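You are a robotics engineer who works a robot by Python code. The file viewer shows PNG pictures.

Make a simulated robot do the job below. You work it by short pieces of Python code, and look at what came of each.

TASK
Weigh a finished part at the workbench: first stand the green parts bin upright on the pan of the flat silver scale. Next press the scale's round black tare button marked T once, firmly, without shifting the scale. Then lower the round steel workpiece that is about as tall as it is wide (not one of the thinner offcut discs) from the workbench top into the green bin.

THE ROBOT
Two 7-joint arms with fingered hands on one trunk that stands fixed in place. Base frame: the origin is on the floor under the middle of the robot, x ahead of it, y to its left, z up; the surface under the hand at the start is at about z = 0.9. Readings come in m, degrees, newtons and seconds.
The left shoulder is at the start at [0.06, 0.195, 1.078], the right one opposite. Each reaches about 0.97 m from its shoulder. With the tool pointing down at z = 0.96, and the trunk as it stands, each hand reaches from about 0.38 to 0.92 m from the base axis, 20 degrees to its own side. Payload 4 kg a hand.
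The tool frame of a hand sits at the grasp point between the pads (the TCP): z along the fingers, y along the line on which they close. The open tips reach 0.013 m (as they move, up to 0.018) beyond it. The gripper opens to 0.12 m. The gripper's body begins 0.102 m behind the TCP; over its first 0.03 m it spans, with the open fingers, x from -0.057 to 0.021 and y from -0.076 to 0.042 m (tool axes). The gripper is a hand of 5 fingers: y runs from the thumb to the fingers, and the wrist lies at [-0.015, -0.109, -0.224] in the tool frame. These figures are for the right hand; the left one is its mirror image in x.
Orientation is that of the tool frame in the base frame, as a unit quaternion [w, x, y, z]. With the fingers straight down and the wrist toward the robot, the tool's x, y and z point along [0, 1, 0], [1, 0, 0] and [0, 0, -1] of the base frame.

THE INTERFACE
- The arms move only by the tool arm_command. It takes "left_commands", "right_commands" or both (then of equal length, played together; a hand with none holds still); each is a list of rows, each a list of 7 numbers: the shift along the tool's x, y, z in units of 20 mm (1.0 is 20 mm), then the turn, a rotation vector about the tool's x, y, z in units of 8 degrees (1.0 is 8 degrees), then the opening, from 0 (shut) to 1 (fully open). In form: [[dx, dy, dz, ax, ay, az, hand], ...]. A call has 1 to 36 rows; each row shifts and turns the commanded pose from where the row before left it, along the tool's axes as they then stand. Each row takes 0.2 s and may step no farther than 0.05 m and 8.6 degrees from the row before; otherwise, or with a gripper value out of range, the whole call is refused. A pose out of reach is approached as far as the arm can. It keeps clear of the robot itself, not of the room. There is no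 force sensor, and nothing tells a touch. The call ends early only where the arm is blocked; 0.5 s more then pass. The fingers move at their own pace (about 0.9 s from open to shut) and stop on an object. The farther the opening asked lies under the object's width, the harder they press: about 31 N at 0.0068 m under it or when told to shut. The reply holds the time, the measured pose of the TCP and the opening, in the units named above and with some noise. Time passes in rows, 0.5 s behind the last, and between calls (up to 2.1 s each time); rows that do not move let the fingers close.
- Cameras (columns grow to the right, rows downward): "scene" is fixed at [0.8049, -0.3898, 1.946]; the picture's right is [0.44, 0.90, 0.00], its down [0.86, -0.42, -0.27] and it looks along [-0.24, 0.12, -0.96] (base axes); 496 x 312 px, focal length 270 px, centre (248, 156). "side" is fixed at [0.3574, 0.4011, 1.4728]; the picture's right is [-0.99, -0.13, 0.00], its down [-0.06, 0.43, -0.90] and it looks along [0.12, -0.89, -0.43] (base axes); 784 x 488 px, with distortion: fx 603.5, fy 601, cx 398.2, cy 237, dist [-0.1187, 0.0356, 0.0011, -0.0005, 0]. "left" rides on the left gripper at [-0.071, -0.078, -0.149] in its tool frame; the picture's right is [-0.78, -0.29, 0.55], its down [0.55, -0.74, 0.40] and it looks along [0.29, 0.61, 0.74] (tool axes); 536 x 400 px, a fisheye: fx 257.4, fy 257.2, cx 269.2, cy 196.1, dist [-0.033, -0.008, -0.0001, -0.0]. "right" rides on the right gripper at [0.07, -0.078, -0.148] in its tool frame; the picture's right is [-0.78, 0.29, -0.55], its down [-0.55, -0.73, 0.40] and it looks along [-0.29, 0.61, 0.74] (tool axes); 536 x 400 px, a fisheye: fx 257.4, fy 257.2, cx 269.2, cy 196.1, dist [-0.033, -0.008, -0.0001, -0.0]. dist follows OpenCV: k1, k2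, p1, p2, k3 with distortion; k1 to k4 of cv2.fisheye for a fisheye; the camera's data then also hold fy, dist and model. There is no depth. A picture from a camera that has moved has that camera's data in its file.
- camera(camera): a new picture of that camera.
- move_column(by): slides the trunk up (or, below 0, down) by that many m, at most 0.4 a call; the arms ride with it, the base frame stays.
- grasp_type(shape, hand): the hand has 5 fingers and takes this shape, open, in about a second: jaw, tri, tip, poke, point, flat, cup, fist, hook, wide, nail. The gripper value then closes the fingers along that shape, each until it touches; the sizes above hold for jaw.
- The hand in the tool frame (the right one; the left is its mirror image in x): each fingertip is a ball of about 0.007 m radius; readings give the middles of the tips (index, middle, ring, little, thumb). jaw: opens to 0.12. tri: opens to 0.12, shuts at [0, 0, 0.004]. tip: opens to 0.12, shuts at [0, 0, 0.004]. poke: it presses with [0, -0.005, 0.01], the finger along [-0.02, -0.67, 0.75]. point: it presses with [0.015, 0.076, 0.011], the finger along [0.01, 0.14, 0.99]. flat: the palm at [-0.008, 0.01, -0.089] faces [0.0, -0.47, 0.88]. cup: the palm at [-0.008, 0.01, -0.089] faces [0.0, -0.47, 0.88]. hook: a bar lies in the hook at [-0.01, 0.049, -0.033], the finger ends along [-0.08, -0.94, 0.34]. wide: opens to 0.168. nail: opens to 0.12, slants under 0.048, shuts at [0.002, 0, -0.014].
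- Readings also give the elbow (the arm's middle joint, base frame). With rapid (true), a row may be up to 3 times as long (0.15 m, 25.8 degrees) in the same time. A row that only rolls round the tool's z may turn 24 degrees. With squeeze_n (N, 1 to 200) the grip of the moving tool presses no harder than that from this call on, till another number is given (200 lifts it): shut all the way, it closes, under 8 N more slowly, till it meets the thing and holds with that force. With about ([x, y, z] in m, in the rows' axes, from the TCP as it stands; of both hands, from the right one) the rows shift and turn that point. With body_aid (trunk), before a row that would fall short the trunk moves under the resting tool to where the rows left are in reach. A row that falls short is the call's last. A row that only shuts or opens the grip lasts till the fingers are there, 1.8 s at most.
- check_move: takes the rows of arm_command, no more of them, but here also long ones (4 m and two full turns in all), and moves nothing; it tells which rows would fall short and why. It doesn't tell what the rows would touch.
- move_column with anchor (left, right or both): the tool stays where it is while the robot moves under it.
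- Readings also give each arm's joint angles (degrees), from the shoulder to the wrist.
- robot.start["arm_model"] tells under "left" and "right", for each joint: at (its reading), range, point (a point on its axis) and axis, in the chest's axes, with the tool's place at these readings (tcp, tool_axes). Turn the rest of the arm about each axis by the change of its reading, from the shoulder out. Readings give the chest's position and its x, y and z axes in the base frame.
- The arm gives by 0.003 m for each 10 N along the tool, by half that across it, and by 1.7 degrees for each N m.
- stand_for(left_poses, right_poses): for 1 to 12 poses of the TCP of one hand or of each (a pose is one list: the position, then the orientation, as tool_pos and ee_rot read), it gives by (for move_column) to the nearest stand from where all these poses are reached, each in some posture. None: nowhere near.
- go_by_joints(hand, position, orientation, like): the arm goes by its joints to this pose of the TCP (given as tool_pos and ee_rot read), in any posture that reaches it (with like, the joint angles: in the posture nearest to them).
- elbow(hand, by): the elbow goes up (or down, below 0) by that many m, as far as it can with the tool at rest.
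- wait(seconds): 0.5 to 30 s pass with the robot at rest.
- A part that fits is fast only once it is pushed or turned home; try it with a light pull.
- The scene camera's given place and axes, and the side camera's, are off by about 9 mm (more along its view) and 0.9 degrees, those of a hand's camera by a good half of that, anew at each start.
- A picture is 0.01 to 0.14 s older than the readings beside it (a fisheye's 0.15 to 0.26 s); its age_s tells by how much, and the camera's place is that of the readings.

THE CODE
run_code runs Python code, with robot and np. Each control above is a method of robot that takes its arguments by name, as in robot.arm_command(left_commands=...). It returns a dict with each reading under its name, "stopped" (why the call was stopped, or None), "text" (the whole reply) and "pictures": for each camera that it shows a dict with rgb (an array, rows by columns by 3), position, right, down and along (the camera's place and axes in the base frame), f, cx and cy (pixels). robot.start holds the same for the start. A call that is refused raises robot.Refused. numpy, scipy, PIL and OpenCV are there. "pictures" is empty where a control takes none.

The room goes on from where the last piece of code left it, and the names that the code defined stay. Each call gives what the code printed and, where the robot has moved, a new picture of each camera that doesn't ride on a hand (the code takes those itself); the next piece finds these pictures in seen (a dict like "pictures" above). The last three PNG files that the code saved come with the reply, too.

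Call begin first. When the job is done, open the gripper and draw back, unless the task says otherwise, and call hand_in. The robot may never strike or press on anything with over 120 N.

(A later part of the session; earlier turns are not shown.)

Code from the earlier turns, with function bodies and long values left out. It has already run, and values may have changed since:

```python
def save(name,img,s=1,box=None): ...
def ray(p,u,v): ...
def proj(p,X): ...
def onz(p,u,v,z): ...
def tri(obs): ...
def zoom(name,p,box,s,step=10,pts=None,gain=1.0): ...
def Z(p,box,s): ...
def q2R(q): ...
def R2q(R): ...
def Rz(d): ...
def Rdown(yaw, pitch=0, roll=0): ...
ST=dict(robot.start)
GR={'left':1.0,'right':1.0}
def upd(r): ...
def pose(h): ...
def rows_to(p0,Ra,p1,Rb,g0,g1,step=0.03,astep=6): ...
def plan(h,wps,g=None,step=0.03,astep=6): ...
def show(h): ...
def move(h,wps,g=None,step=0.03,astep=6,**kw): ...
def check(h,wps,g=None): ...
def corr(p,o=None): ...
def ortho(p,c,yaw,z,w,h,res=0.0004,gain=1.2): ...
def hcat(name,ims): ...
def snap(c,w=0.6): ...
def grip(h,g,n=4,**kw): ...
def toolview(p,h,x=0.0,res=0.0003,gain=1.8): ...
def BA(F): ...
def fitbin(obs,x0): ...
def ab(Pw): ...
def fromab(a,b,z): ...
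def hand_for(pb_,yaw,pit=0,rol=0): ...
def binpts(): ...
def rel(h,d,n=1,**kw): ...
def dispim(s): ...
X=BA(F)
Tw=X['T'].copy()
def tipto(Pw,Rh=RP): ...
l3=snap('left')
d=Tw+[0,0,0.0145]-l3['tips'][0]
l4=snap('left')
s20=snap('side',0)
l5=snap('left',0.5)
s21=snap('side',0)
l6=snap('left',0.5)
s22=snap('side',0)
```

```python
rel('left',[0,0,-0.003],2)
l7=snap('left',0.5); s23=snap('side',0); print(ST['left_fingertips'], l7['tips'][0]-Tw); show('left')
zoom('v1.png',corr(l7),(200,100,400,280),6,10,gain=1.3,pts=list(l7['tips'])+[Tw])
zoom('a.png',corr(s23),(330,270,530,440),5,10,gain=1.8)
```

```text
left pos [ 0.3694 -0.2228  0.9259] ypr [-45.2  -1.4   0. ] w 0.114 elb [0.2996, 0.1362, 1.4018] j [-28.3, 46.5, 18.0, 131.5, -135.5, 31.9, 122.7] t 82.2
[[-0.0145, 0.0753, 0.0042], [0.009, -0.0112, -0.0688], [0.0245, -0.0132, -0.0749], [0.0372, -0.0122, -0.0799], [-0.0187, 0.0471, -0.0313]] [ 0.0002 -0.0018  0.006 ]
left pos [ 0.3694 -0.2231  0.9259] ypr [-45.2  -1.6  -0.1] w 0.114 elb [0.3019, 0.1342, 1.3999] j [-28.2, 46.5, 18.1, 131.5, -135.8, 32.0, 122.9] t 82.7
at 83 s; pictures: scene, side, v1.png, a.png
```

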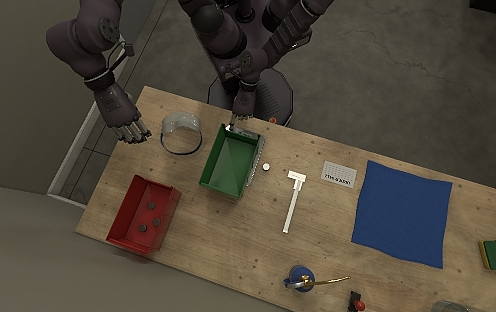

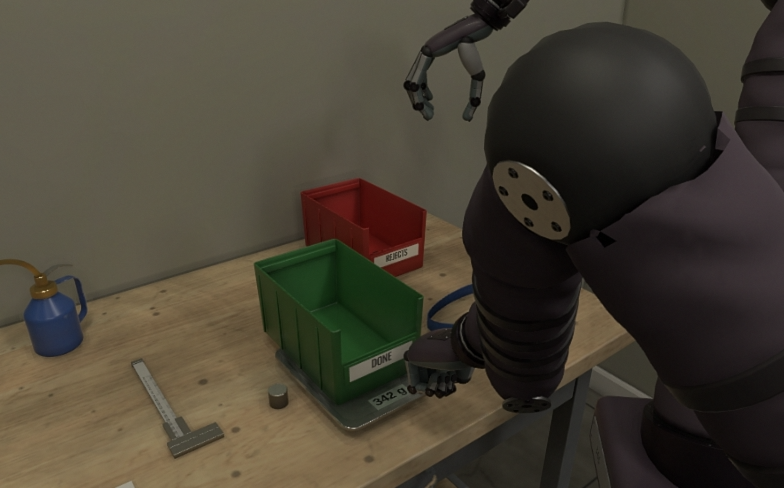

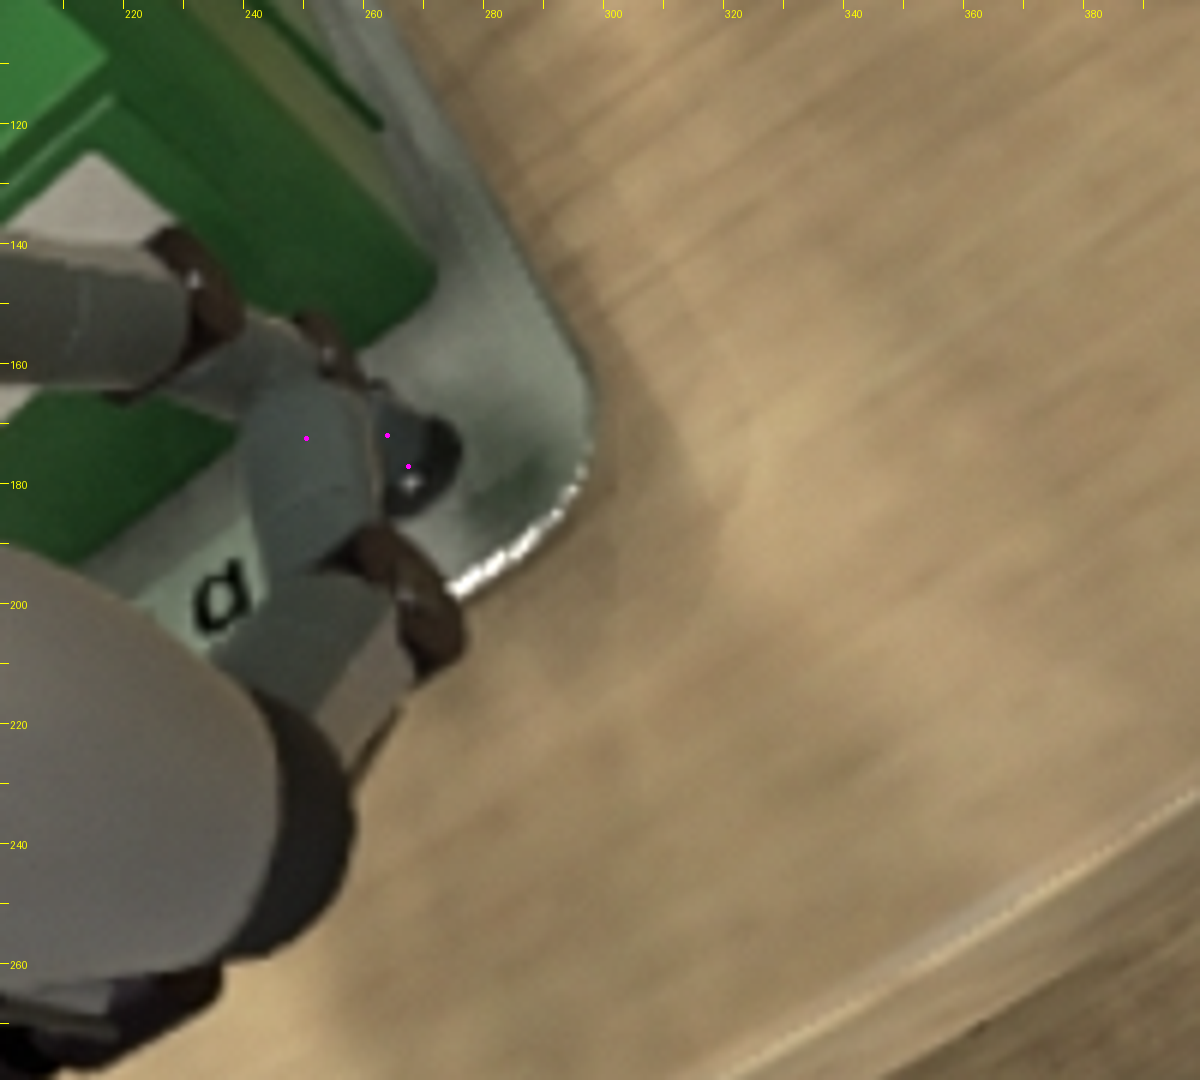

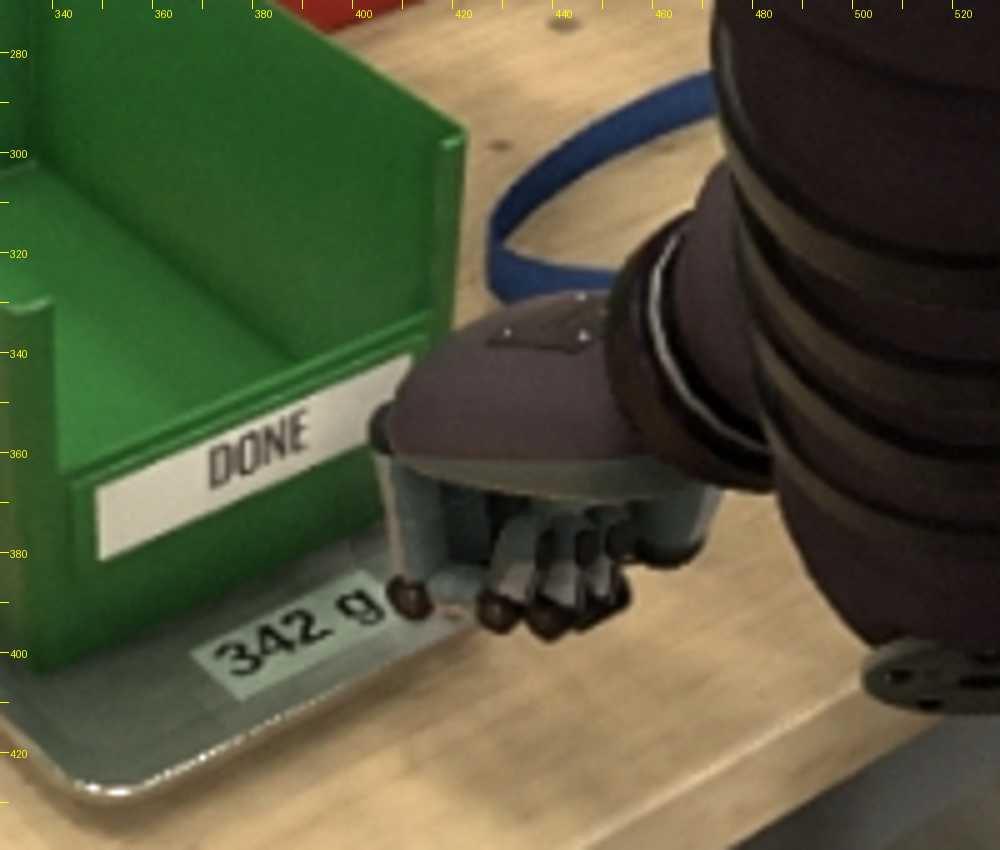

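```python
rel('left',[0,0,0.04],4)
s=snap('side',0); i1=dispim(s)
l8=snap('left',1.0); s24=snap('side',0)
hcat('b.png',[i1,dispim(s24)])
zoom('v1.png',corr(l8),(200,100,400,280),6,10,gain=1.3,pts=list(l8['tips'])+[Tw])
```

```text
left pos [ 0.3695 -0.223   0.9622] ypr [-45.3  -0.3   0. ] w 0.114 elb [0.269, 0.1416, 1.431] j [-33.4, 40.2, 16.0, 131.6, -124.3, 26.6, 116.0] t 84.0
at 85 s; pictures: scene, side, b.png, v1.png
```

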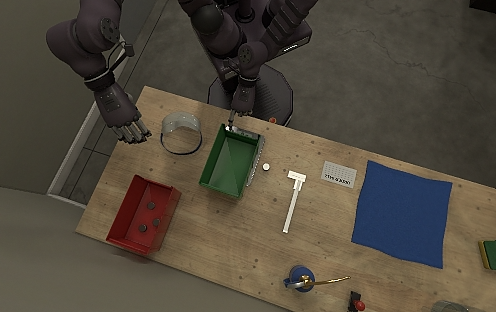

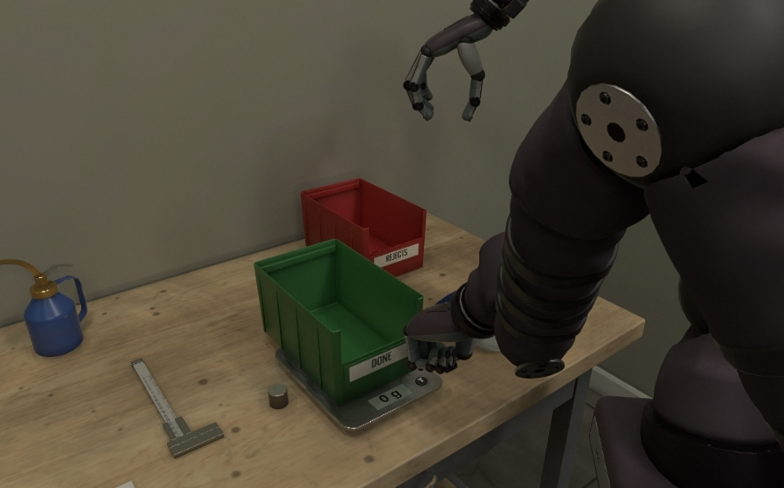

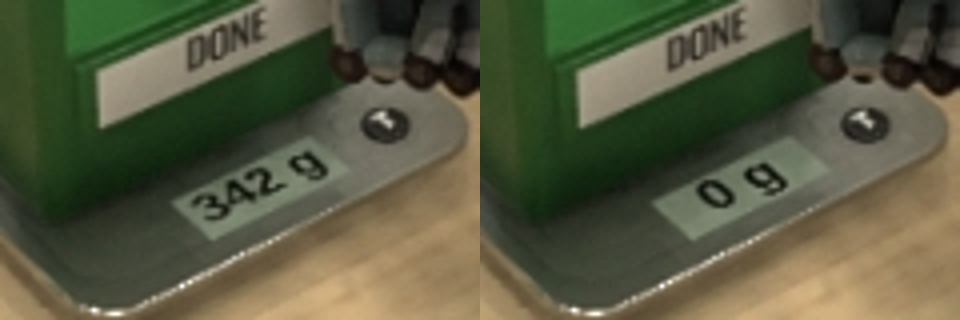

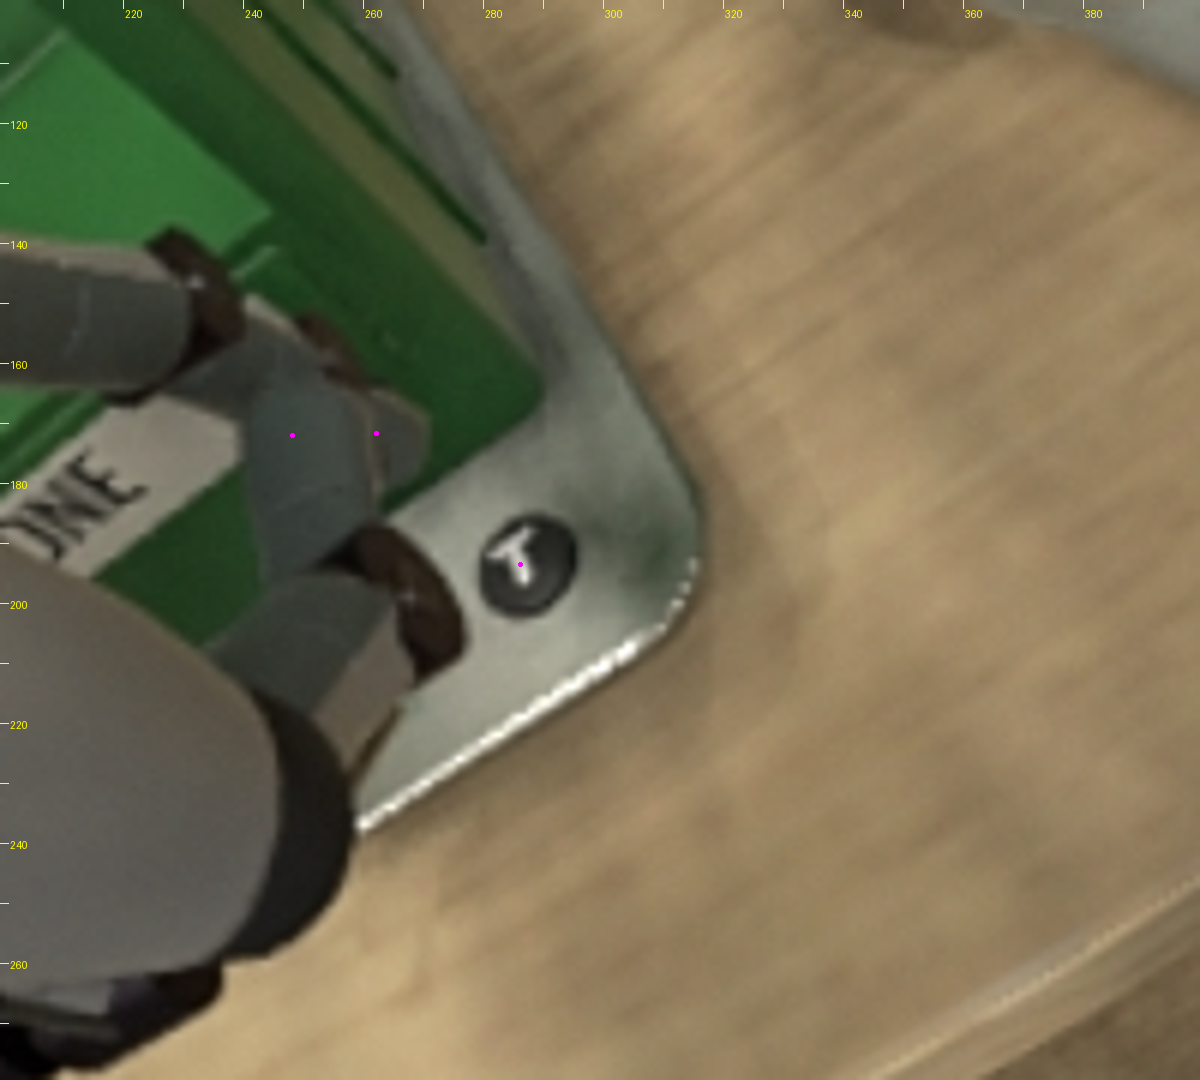

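```python
p,Rc=pose('left')
move('left',[(p+[-0.01,0.02,0.06],Rc),((0.47,-0.12,1.10),Rdown(-50))])
r=upd(robot.grasp_type(shape='tri',hand='left')); print(ST['left_fingertips'],ST['left_grip_width'])
grip('left',0.42,2)
Wp=X['wp_top'].copy(); RW=Rdown(-55)
check('left',[((Wp[0],Wp[1],1.08),RW),((Wp[0],Wp[1],0.915),RW),((Wp[0],Wp[1],1.10),RW),(fromab(0.02,-0.018,1.10),Rdown(-45)),(fromab(0.02,-0.018,0.935),Rdown(-45))])
move('left',[((Wp[0]+0.005,Wp[1]+0.005,1.08),RW),((Wp[0],Wp[1],1.0),RW)],step=0.02)
l9=snap('left'); s25=snap('side',0); print(ST['left_fingertips'])
zoom('v1.png',corr(l9),(136,0,536,400),3,20,gain=1.3,pts=list(l9['tips'])+[Wp])
zoom('a.png',corr(s25),(180,180,460,440),4,10,gain=1.8,pts=list(l9['tips'])+[Wp])
```

```text
left pos [ 0.471  -0.1193  1.1003] ypr [-50.2  -0.2  -0.1] w 0.0 elb [0.2027, 0.2376, 1.47] j [-20.2, 20.7, 25.5, 123.1, -51.5, 21.6, 34.0] t 87.3
[[-0.0095, 0.0674, 0.0052], [0.01, 0.0626, 0.0051], [0.0238, -0.0099, -0.0659], [0.0369, -0.011, -0.0741], [-0.0011, -0.0613, 0.0042]] 0.112
left pos [ 0.4709 -0.1193  1.1   ] ypr [-50.1  -0.2  -0.1] w 0.0508 elb [0.2031, 0.2392, 1.4693] j [-20.3, 20.7, 25.4, 123.1, -51.7, 21.7, 34.2] t 90.2
[[-0.0089, 0.0312, 0.0053], [0.0079, 0.0325, 0.0047], [0.0245, -0.0095, -0.0654], [0.0369, -0.0112, -0.0727], [0.0, -0.0327, 0.0043]]
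every row is in reach
left fingertips at the last pose, as now bent (base frame): [[0.537, -0.366, 0.928], [0.55, -0.353, 0.928], [0.531, -0.313, 0.998], [0.539, -0.303, 1.006], [0.498, -0.313, 0.929]]
left pos [ 0.6068 -0.2303  0.9976] ypr [-54.8   0.1   0.1] w 0.0508 elb [0.3389, 0.1326, 1.3599] j [-22.1, 54.6, 23.5, 88.7, -56.5, 24.9, 23.0] t 93.5
[[-0.0089, 0.0312, 0.0053], [0.0095, 0.0332, 0.0053], [0.0245, -0.0095, -0.0654], [0.0369, -0.0112, -0.0727], [0.0, -0.0327, 0.0043]]
at 94 s; pictures: scene, side, v1.png, a.png
```

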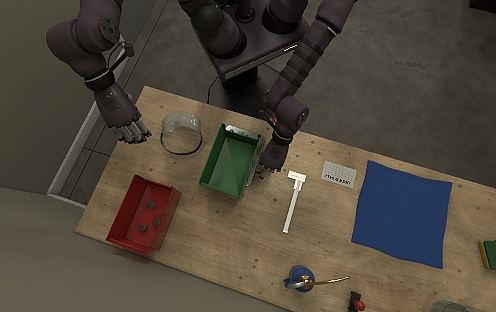

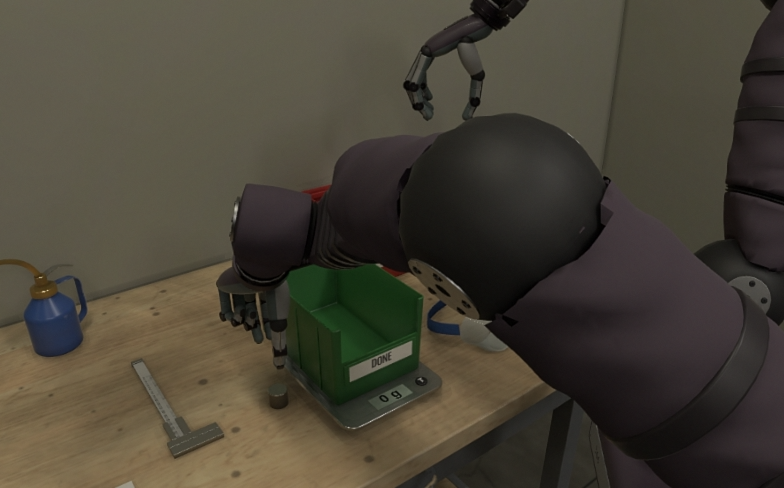

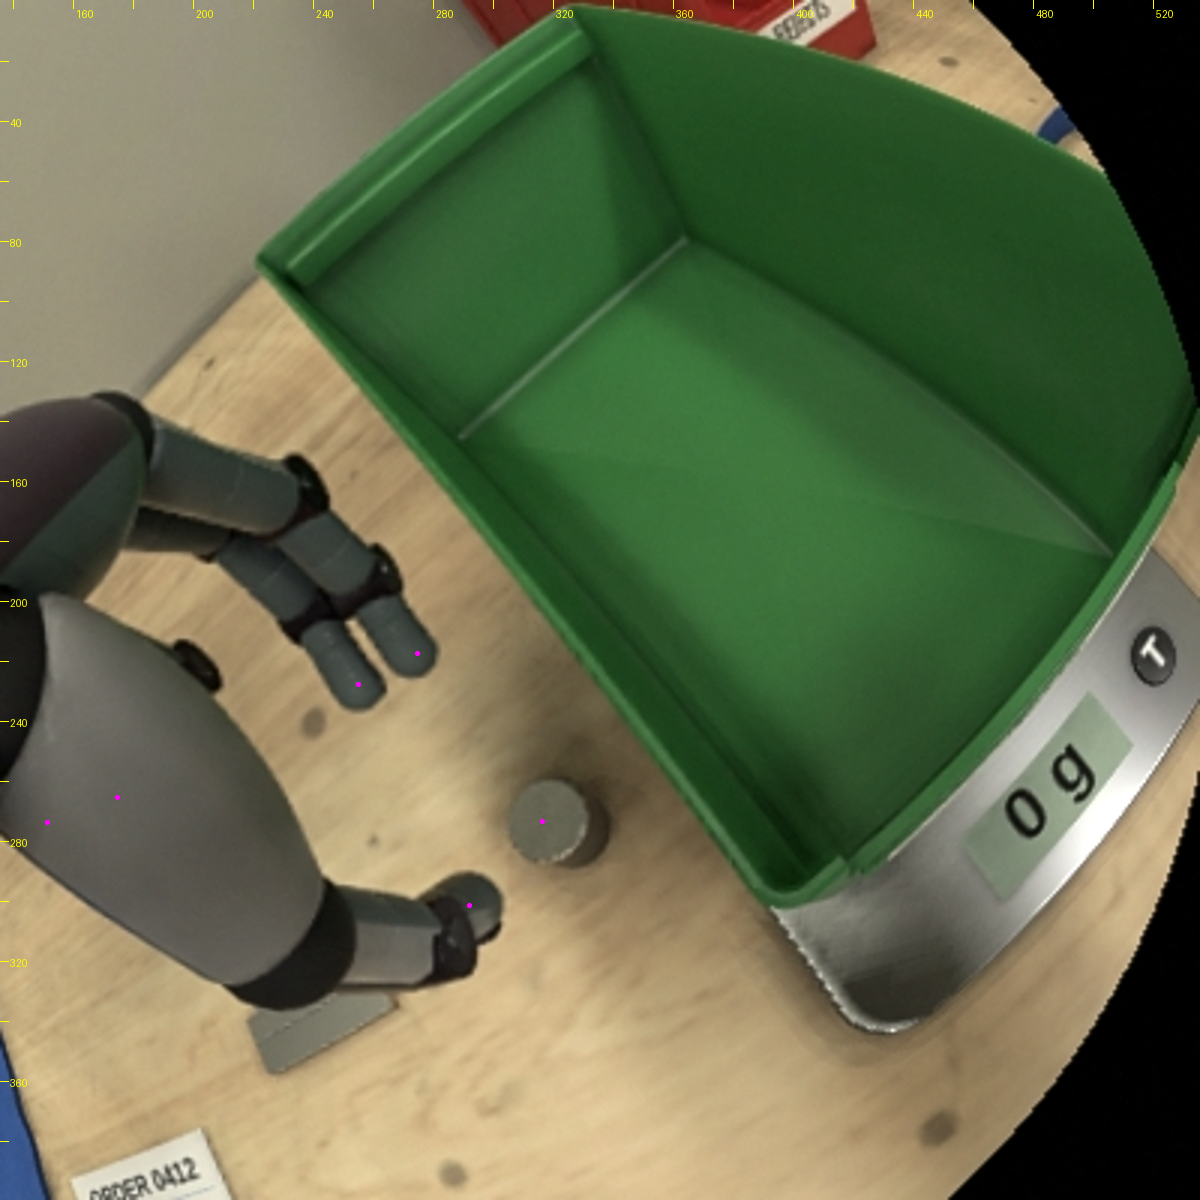

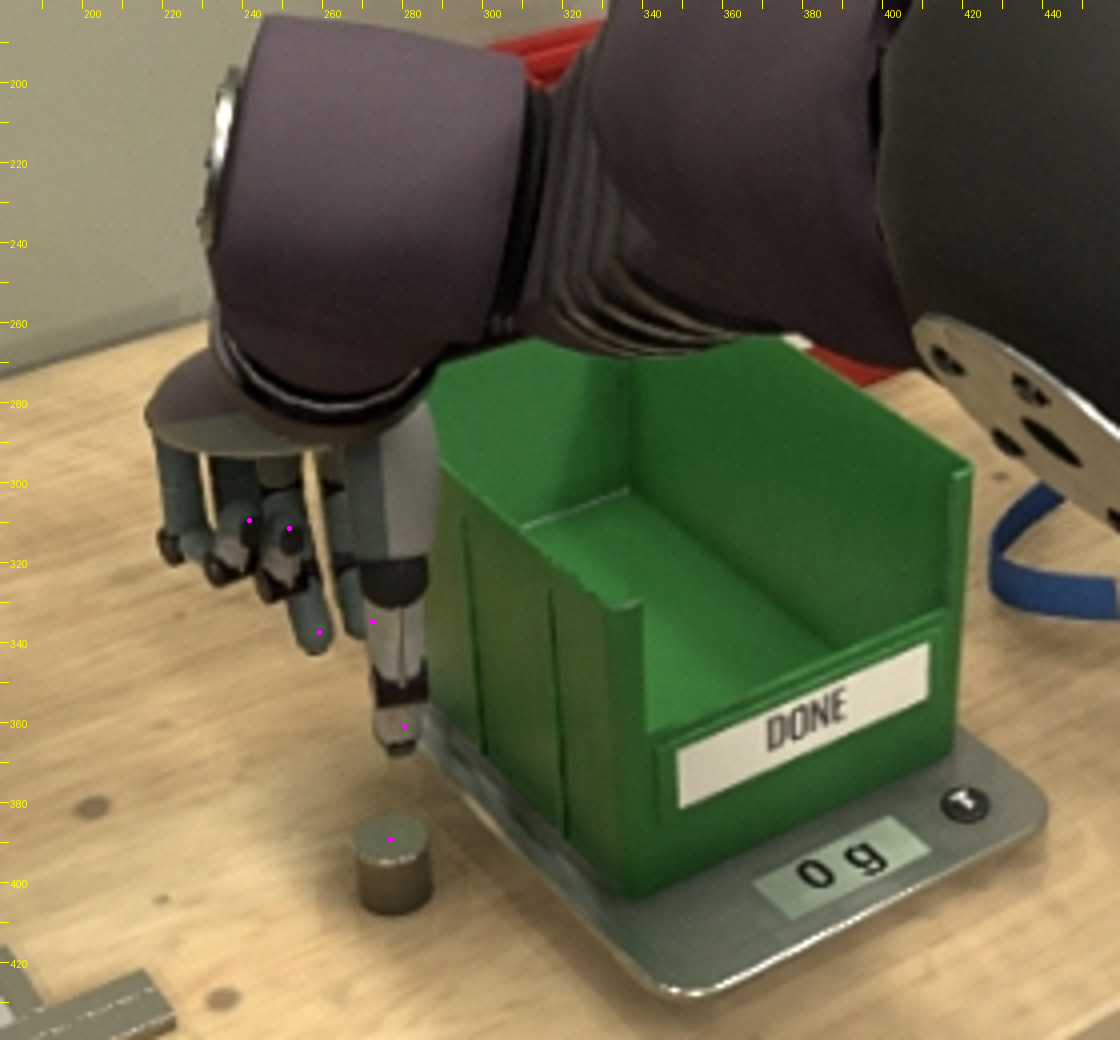

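```python
A9=Z(l9,(136,0),3); q=A9(548,820); W2=onz(corr(l9),q[1],q[2],0.9228); print(W2,Wp)
Wg=(W2*0.6+Wp*0.4)
move('left',[((Wg[0],Wg[1],0.945),RW)],step=0.012)
l10=snap('left'); s26=snap('side',0)
zoom('v1.png',corr(l10),(136,0,536,400),3,20,gain=1.3,pts=list(l10['tips'])+[Wg])
zoom('a.png',corr(s26),(180,220,460,460),4,10,gain=1.8,pts=list(l10['tips'])+[Wg])
```

```text
[ 0.6059 -0.2306  0.9228] [ 0.6078 -0.2299  0.9224]
left pos [ 0.6064 -0.2308  0.9467] ypr [-54.8   0.1   0.1] w 0.0508 elb [0.3466, 0.1206, 1.3446] j [-23.7, 57.9, 17.6, 90.6, -62.1, 17.8, 29.2] t 95.6
at 96 s; pictures: scene, side, v1.png, a.png
```

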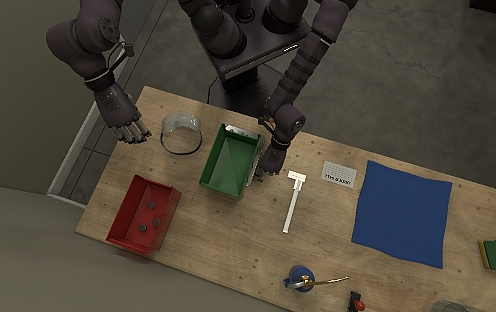

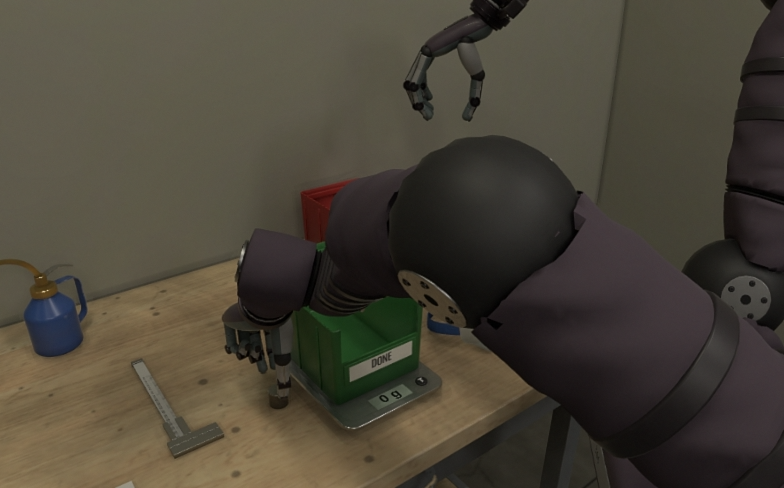

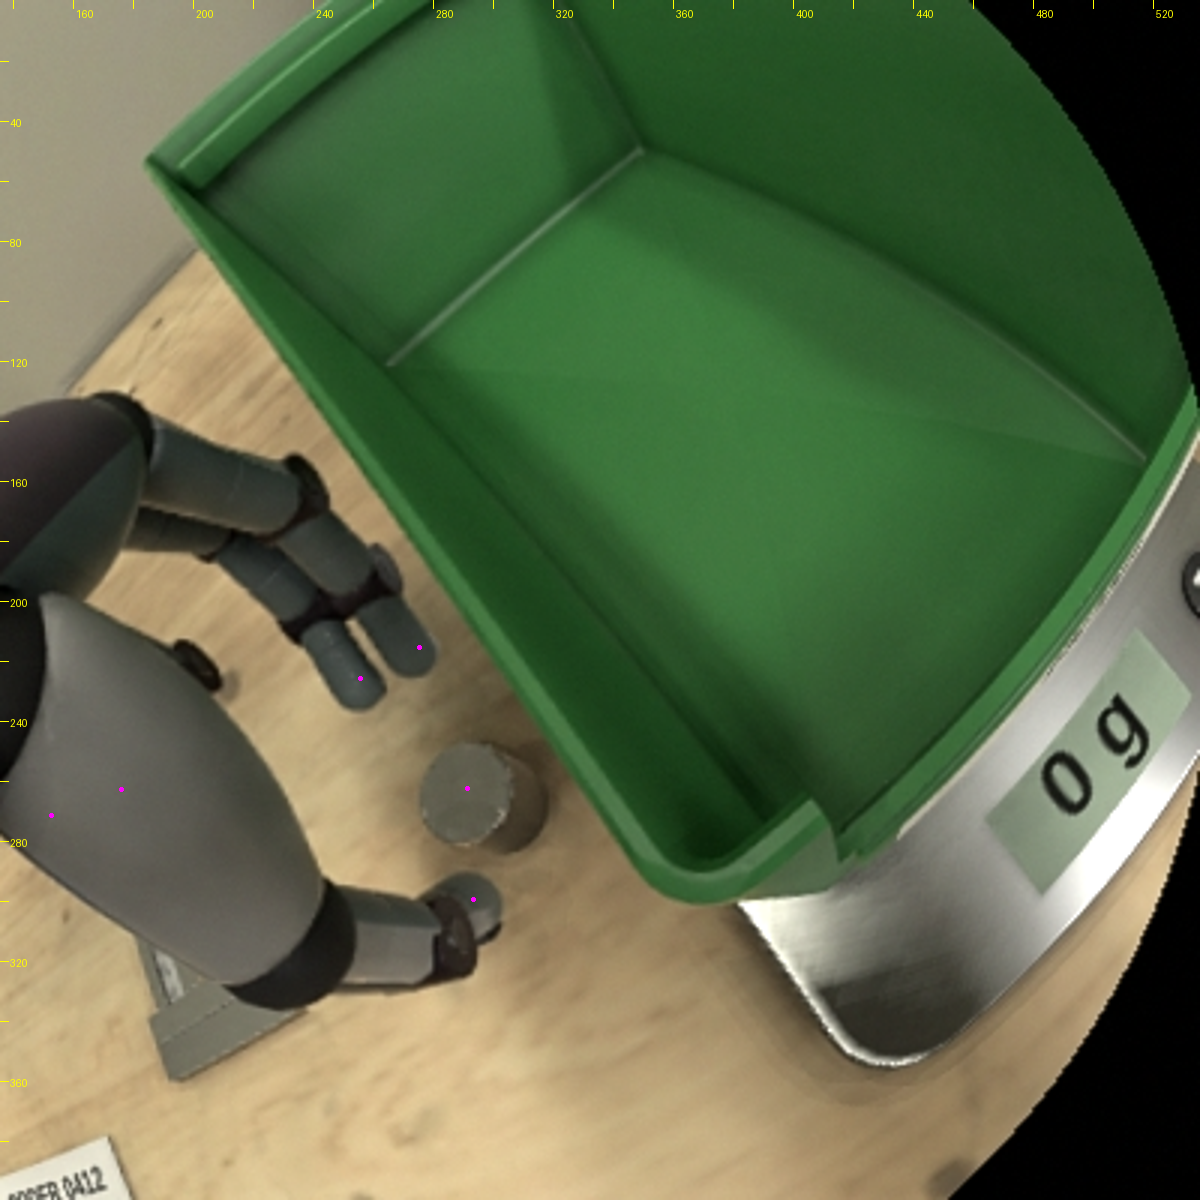

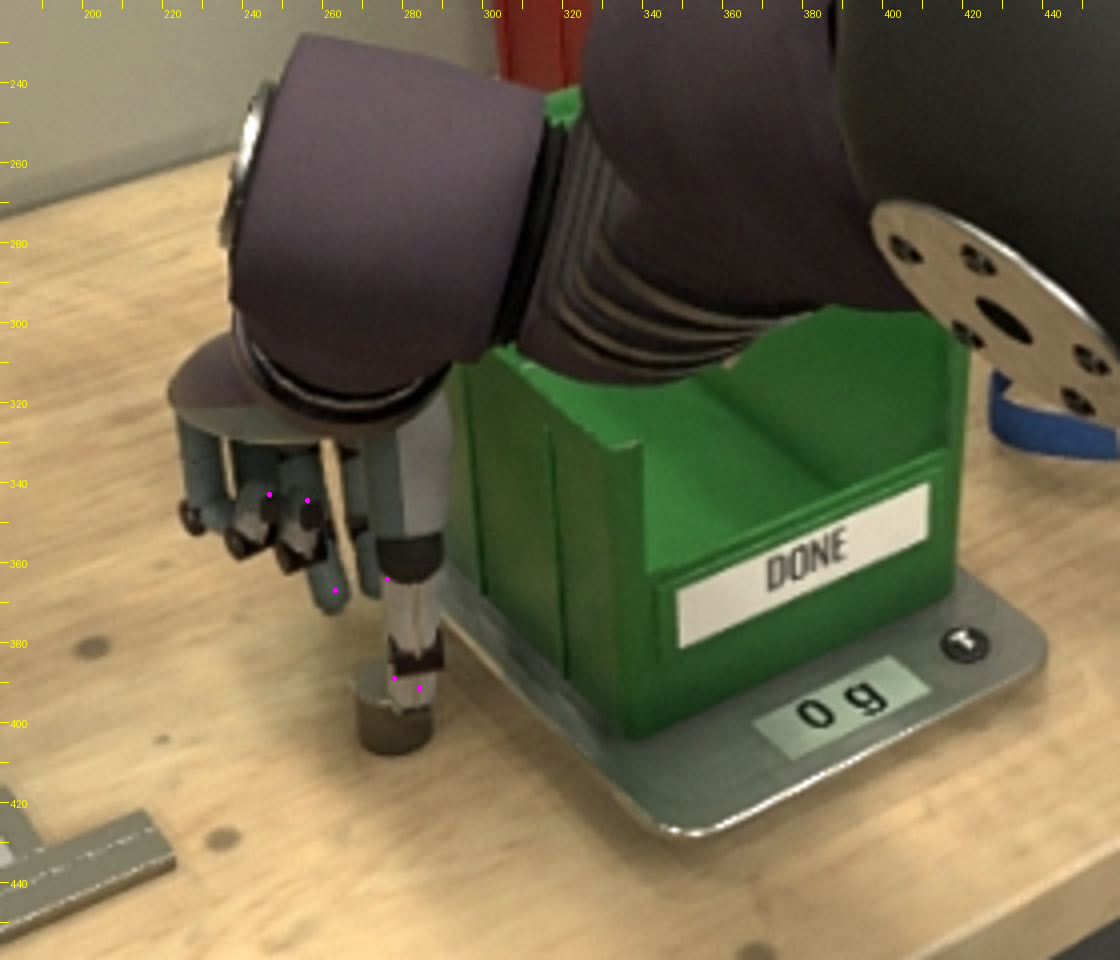

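```python
rel('left',[0,0,-0.029],5)
l11=snap('left'); s27=snap('side',0); show('left')
zoom('v1.png',corr(l11),(136,0,536,400),3,20,gain=1.3,pts=list(l11['tips'])+[Wg])
zoom('a.png',corr(s27),(180,220,460,460),4,10,gain=1.8,pts=list(l11['tips'])+[Wg])
```

```text
left pos [ 0.6076 -0.2308  0.9181] ypr [-54.8   0.1   0.1] w 0.0508 elb [0.3482, 0.1049, 1.3338] j [-25.9, 59.9, 12.6, 91.1, -63.8, 13.0, 32.2] t 97.6
left pos [ 0.6078 -0.2313  0.918 ] ypr [-54.8   0.1   0.1] w 0.0508 elb [0.348, 0.1048, 1.3345] j [-25.9, 60.0, 12.6, 91.0, -63.8, 13.0, 32.2] t 98.2
at 98 s; pictures: scene, side, v1.png, a.png
```

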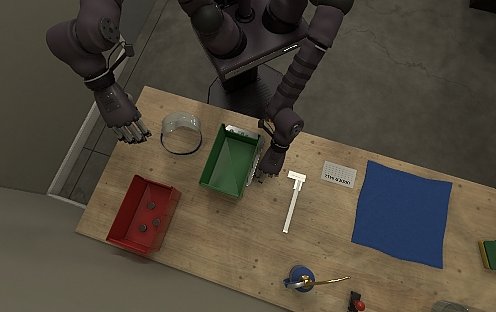

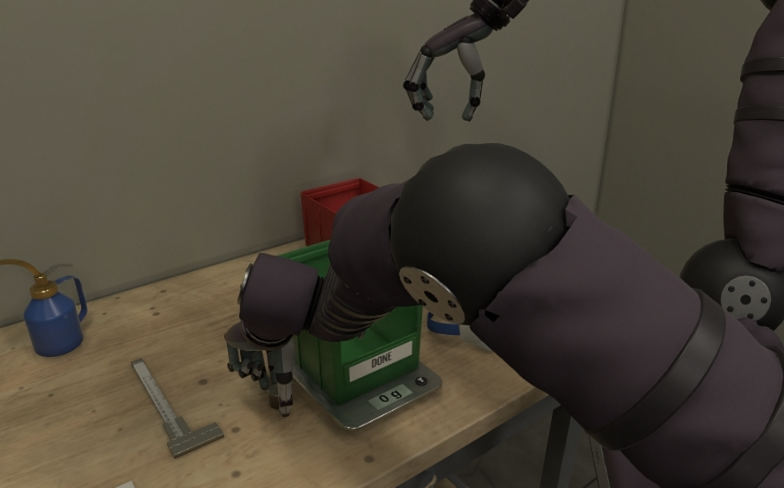

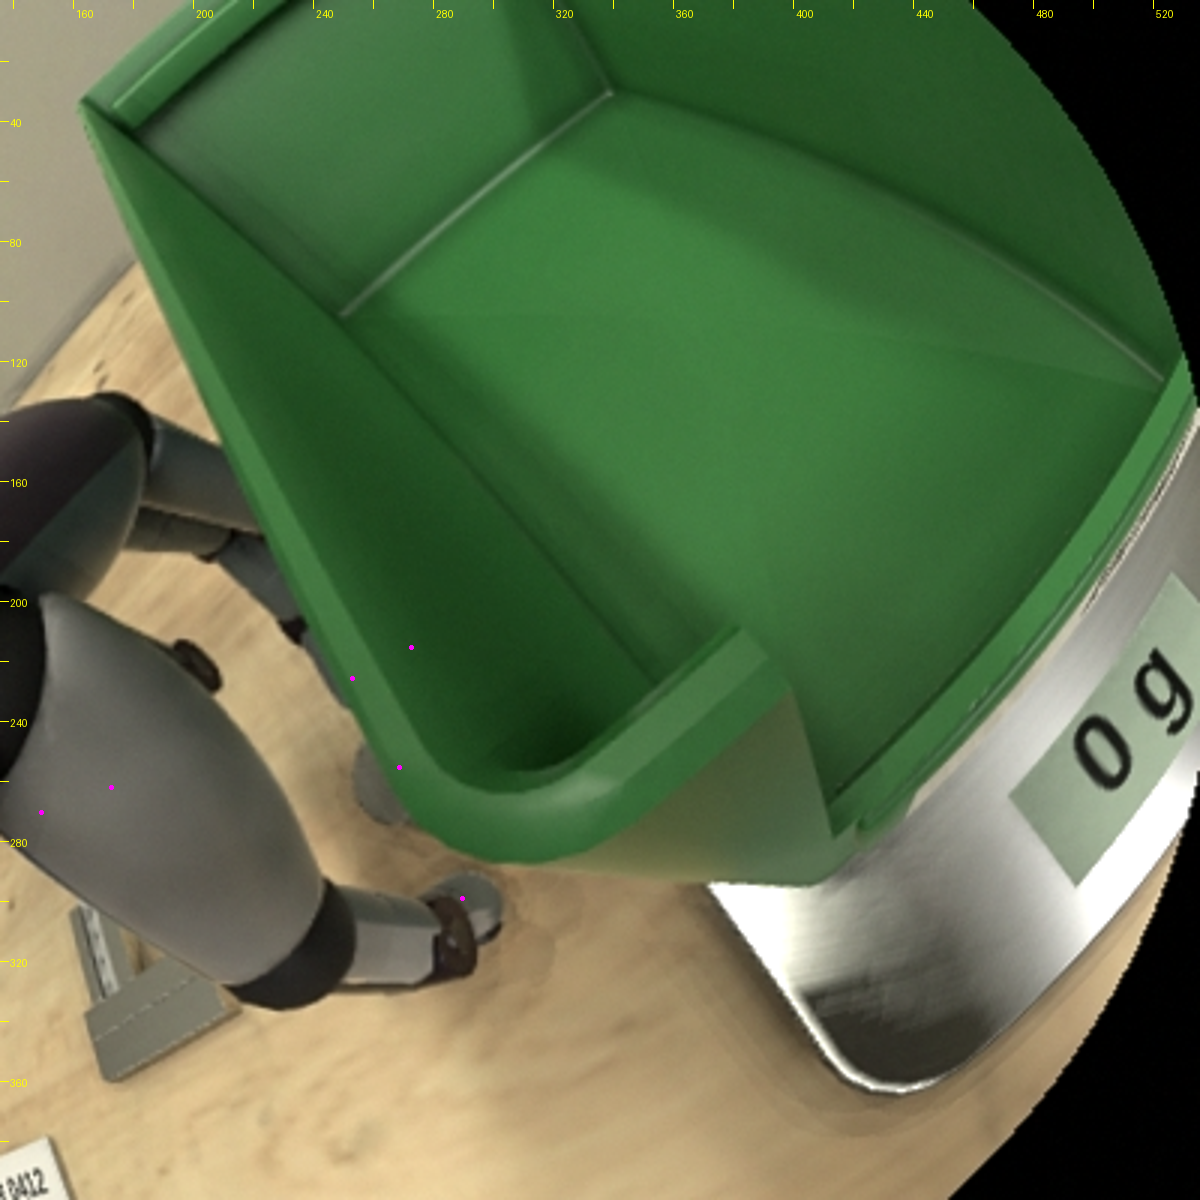

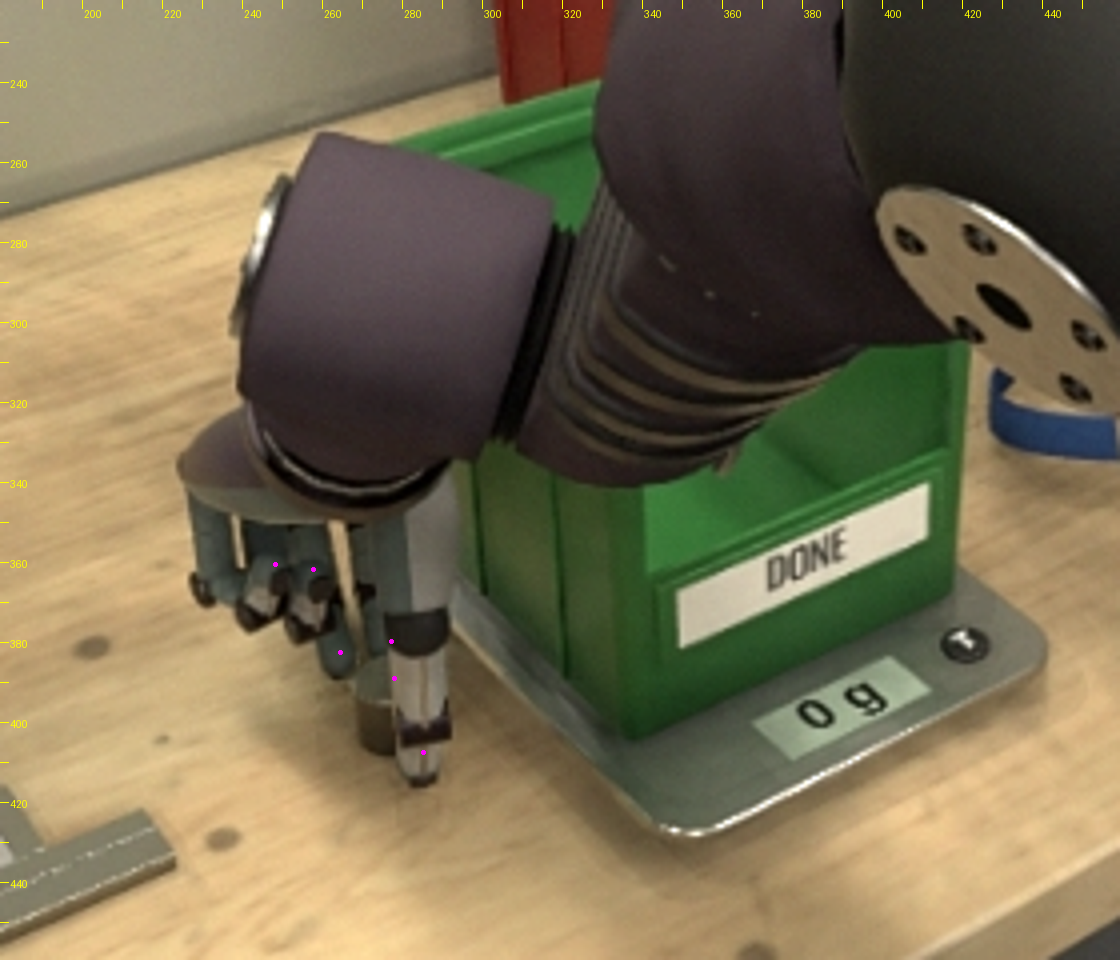

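```python
rel('left',[0,0,-0.0015],1)
rows=[[0,0,0,0,0,0,g] for g in (0.34,0.28,0.23,0.18,0.1,0.0,0.0)]
r=upd(robot.arm_command(left_commands=rows,squeeze_n=15)); GR['left']=0.0; print(r['stopped']); show('left'); print(ST['left_fingertips'])
if 0.012<ST['left_grip_width']<0.032:
    rel('left',[0.001,0.001,0.04],6)
l12=snap('left'); s28=snap('side',0); print(ST['left_fingertips'])
zoom('v1.png',corr(l12),(136,0,536,400),3,20,gain=1.3)
zoom('a.png',corr(s28),(180,220,460,460),4,10,gain=1.8)
```

```text
left pos [ 0.6068 -0.2306  0.9159] ypr [-54.8   0.1   0.1] w 0.0508 elb [0.3473, 0.1, 1.3329] j [-26.2, 60.1, 12.2, 91.0, -63.9, 12.6, 32.5] t 98.9
None
left pos [ 0.6071 -0.2308  0.9164] ypr [-54.8   0.1   0.1] w 0.0211 elb [0.3473, 0.1, 1.3329] j [-26.1, 60.1, 12.3, 91.0, -63.9, 12.7, 32.4] t 101.5
[[-0.007, 0.0196, 0.0052], [0.0088, 0.0188, 0.0044], [0.0254, -0.0053, -0.0776], [0.0379, -0.0066, -0.0839], [0.0, -0.0161, 0.0041]]
left pos [ 0.6082 -0.2282  0.9549] ypr [-54.8   0.1   0.1] w 0.0215 elb [0.344, 0.1221, 1.3469] j [-23.4, 57.3, 18.5, 90.4, -60.8, 18.9, 27.7] t 104.0
[[-0.0071, 0.0188, 0.0034], [0.0095, 0.0184, 0.004], [0.0254, -0.0053, -0.0776], [0.0379, -0.0066, -0.0839], [0.0006, -0.0151, 0.003]]
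at 105 s; pictures: scene, side, v1.png, a.png
```

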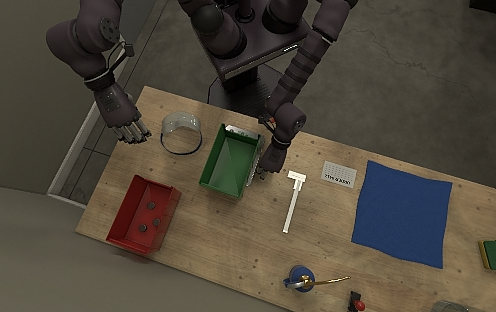

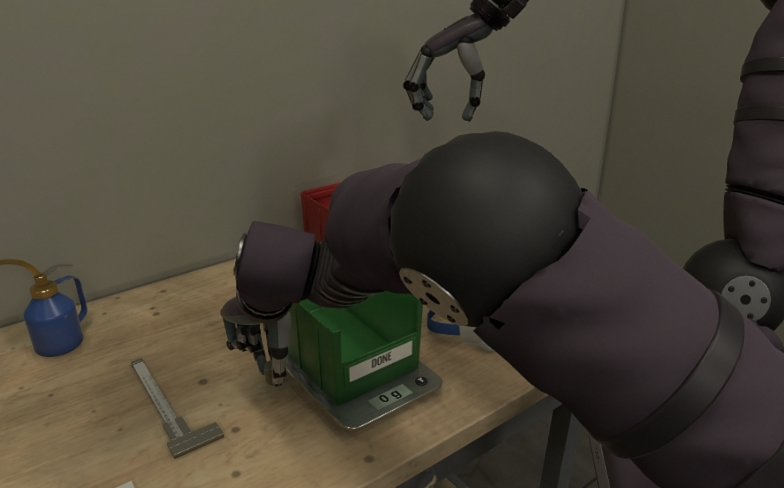

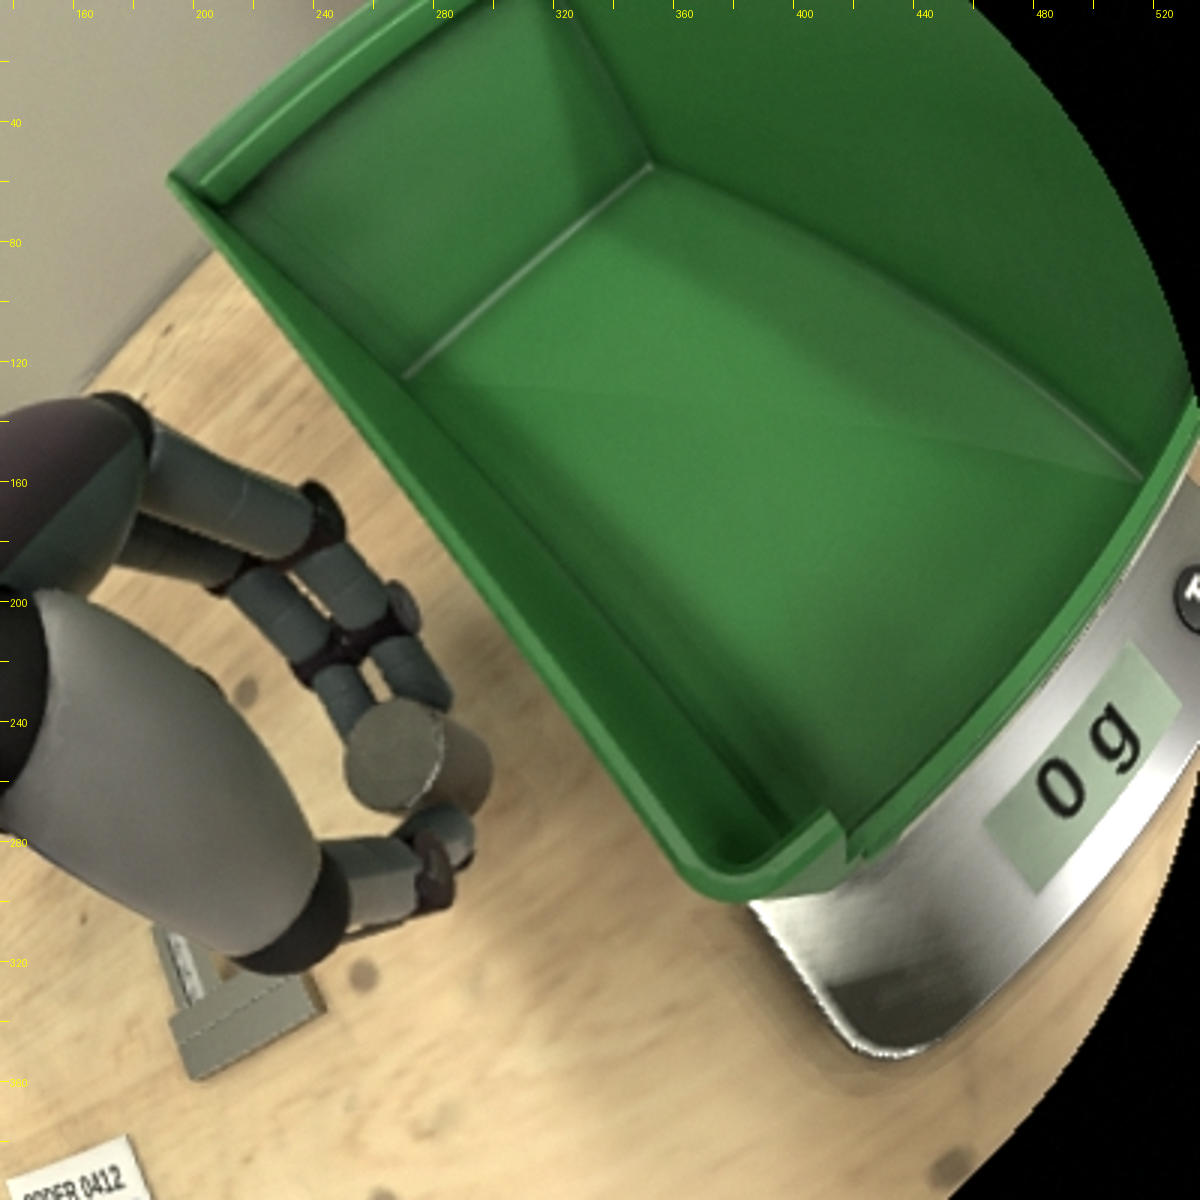

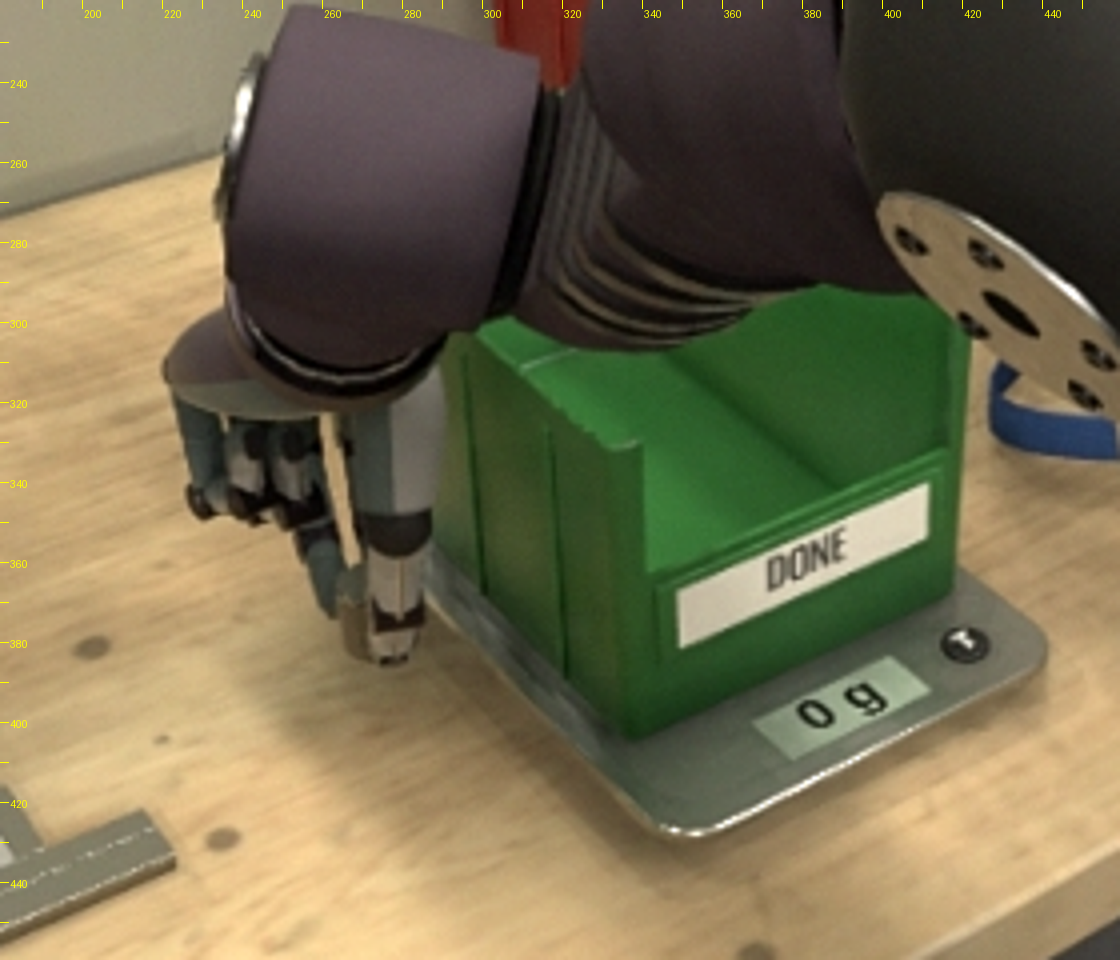

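```python
p,Rc=pose('left'); RB=Rdown(-47)
move('left',[((p[0],p[1],1.09),Rc),(fromab(0.02,-0.018,1.09),RB)],step=0.015)
assert ST['left_grip_width']>0.015
move('left',[(fromab(0.02,-0.018,0.948),RB)],step=0.012)
l13=snap('left'); s29=snap('side',0); print(ST['left_fingertips'])
zoom('v1.png',corr(l13),(136,0,536,400),3,20,gain=1.3)
zoom('a.png',corr(s29),(220,200,500,440),4,10,gain=1.8)
```

```text
left pos [ 0.5201 -0.3358  1.0893] ypr [-47.3   0.2  -0.2] w 0.021 elb [0.2872, 0.0704, 1.3913] j [-39.0, 52.5, 22.8, 83.8, -58.0, 36.8, 43.5] t 108.9
left pos [ 0.5212 -0.3379  0.9489] ypr [-46.9  -0.    0.1] w 0.0211 elb [0.2882, 0.0206, 1.3585] j [-45.9, 60.7, 3.8, 91.6, -74.4, 15.8, 66.4] t 111.7
[[-0.0071, 0.0188, 0.0034], [0.008, 0.0172, 0.0037], [0.0254, -0.0053, -0.0776], [0.0379, -0.0066, -0.0839], [-0.0003, -0.016, 0.0026]]
at 112 s; pictures: scene, side, v1.png, a.png
```

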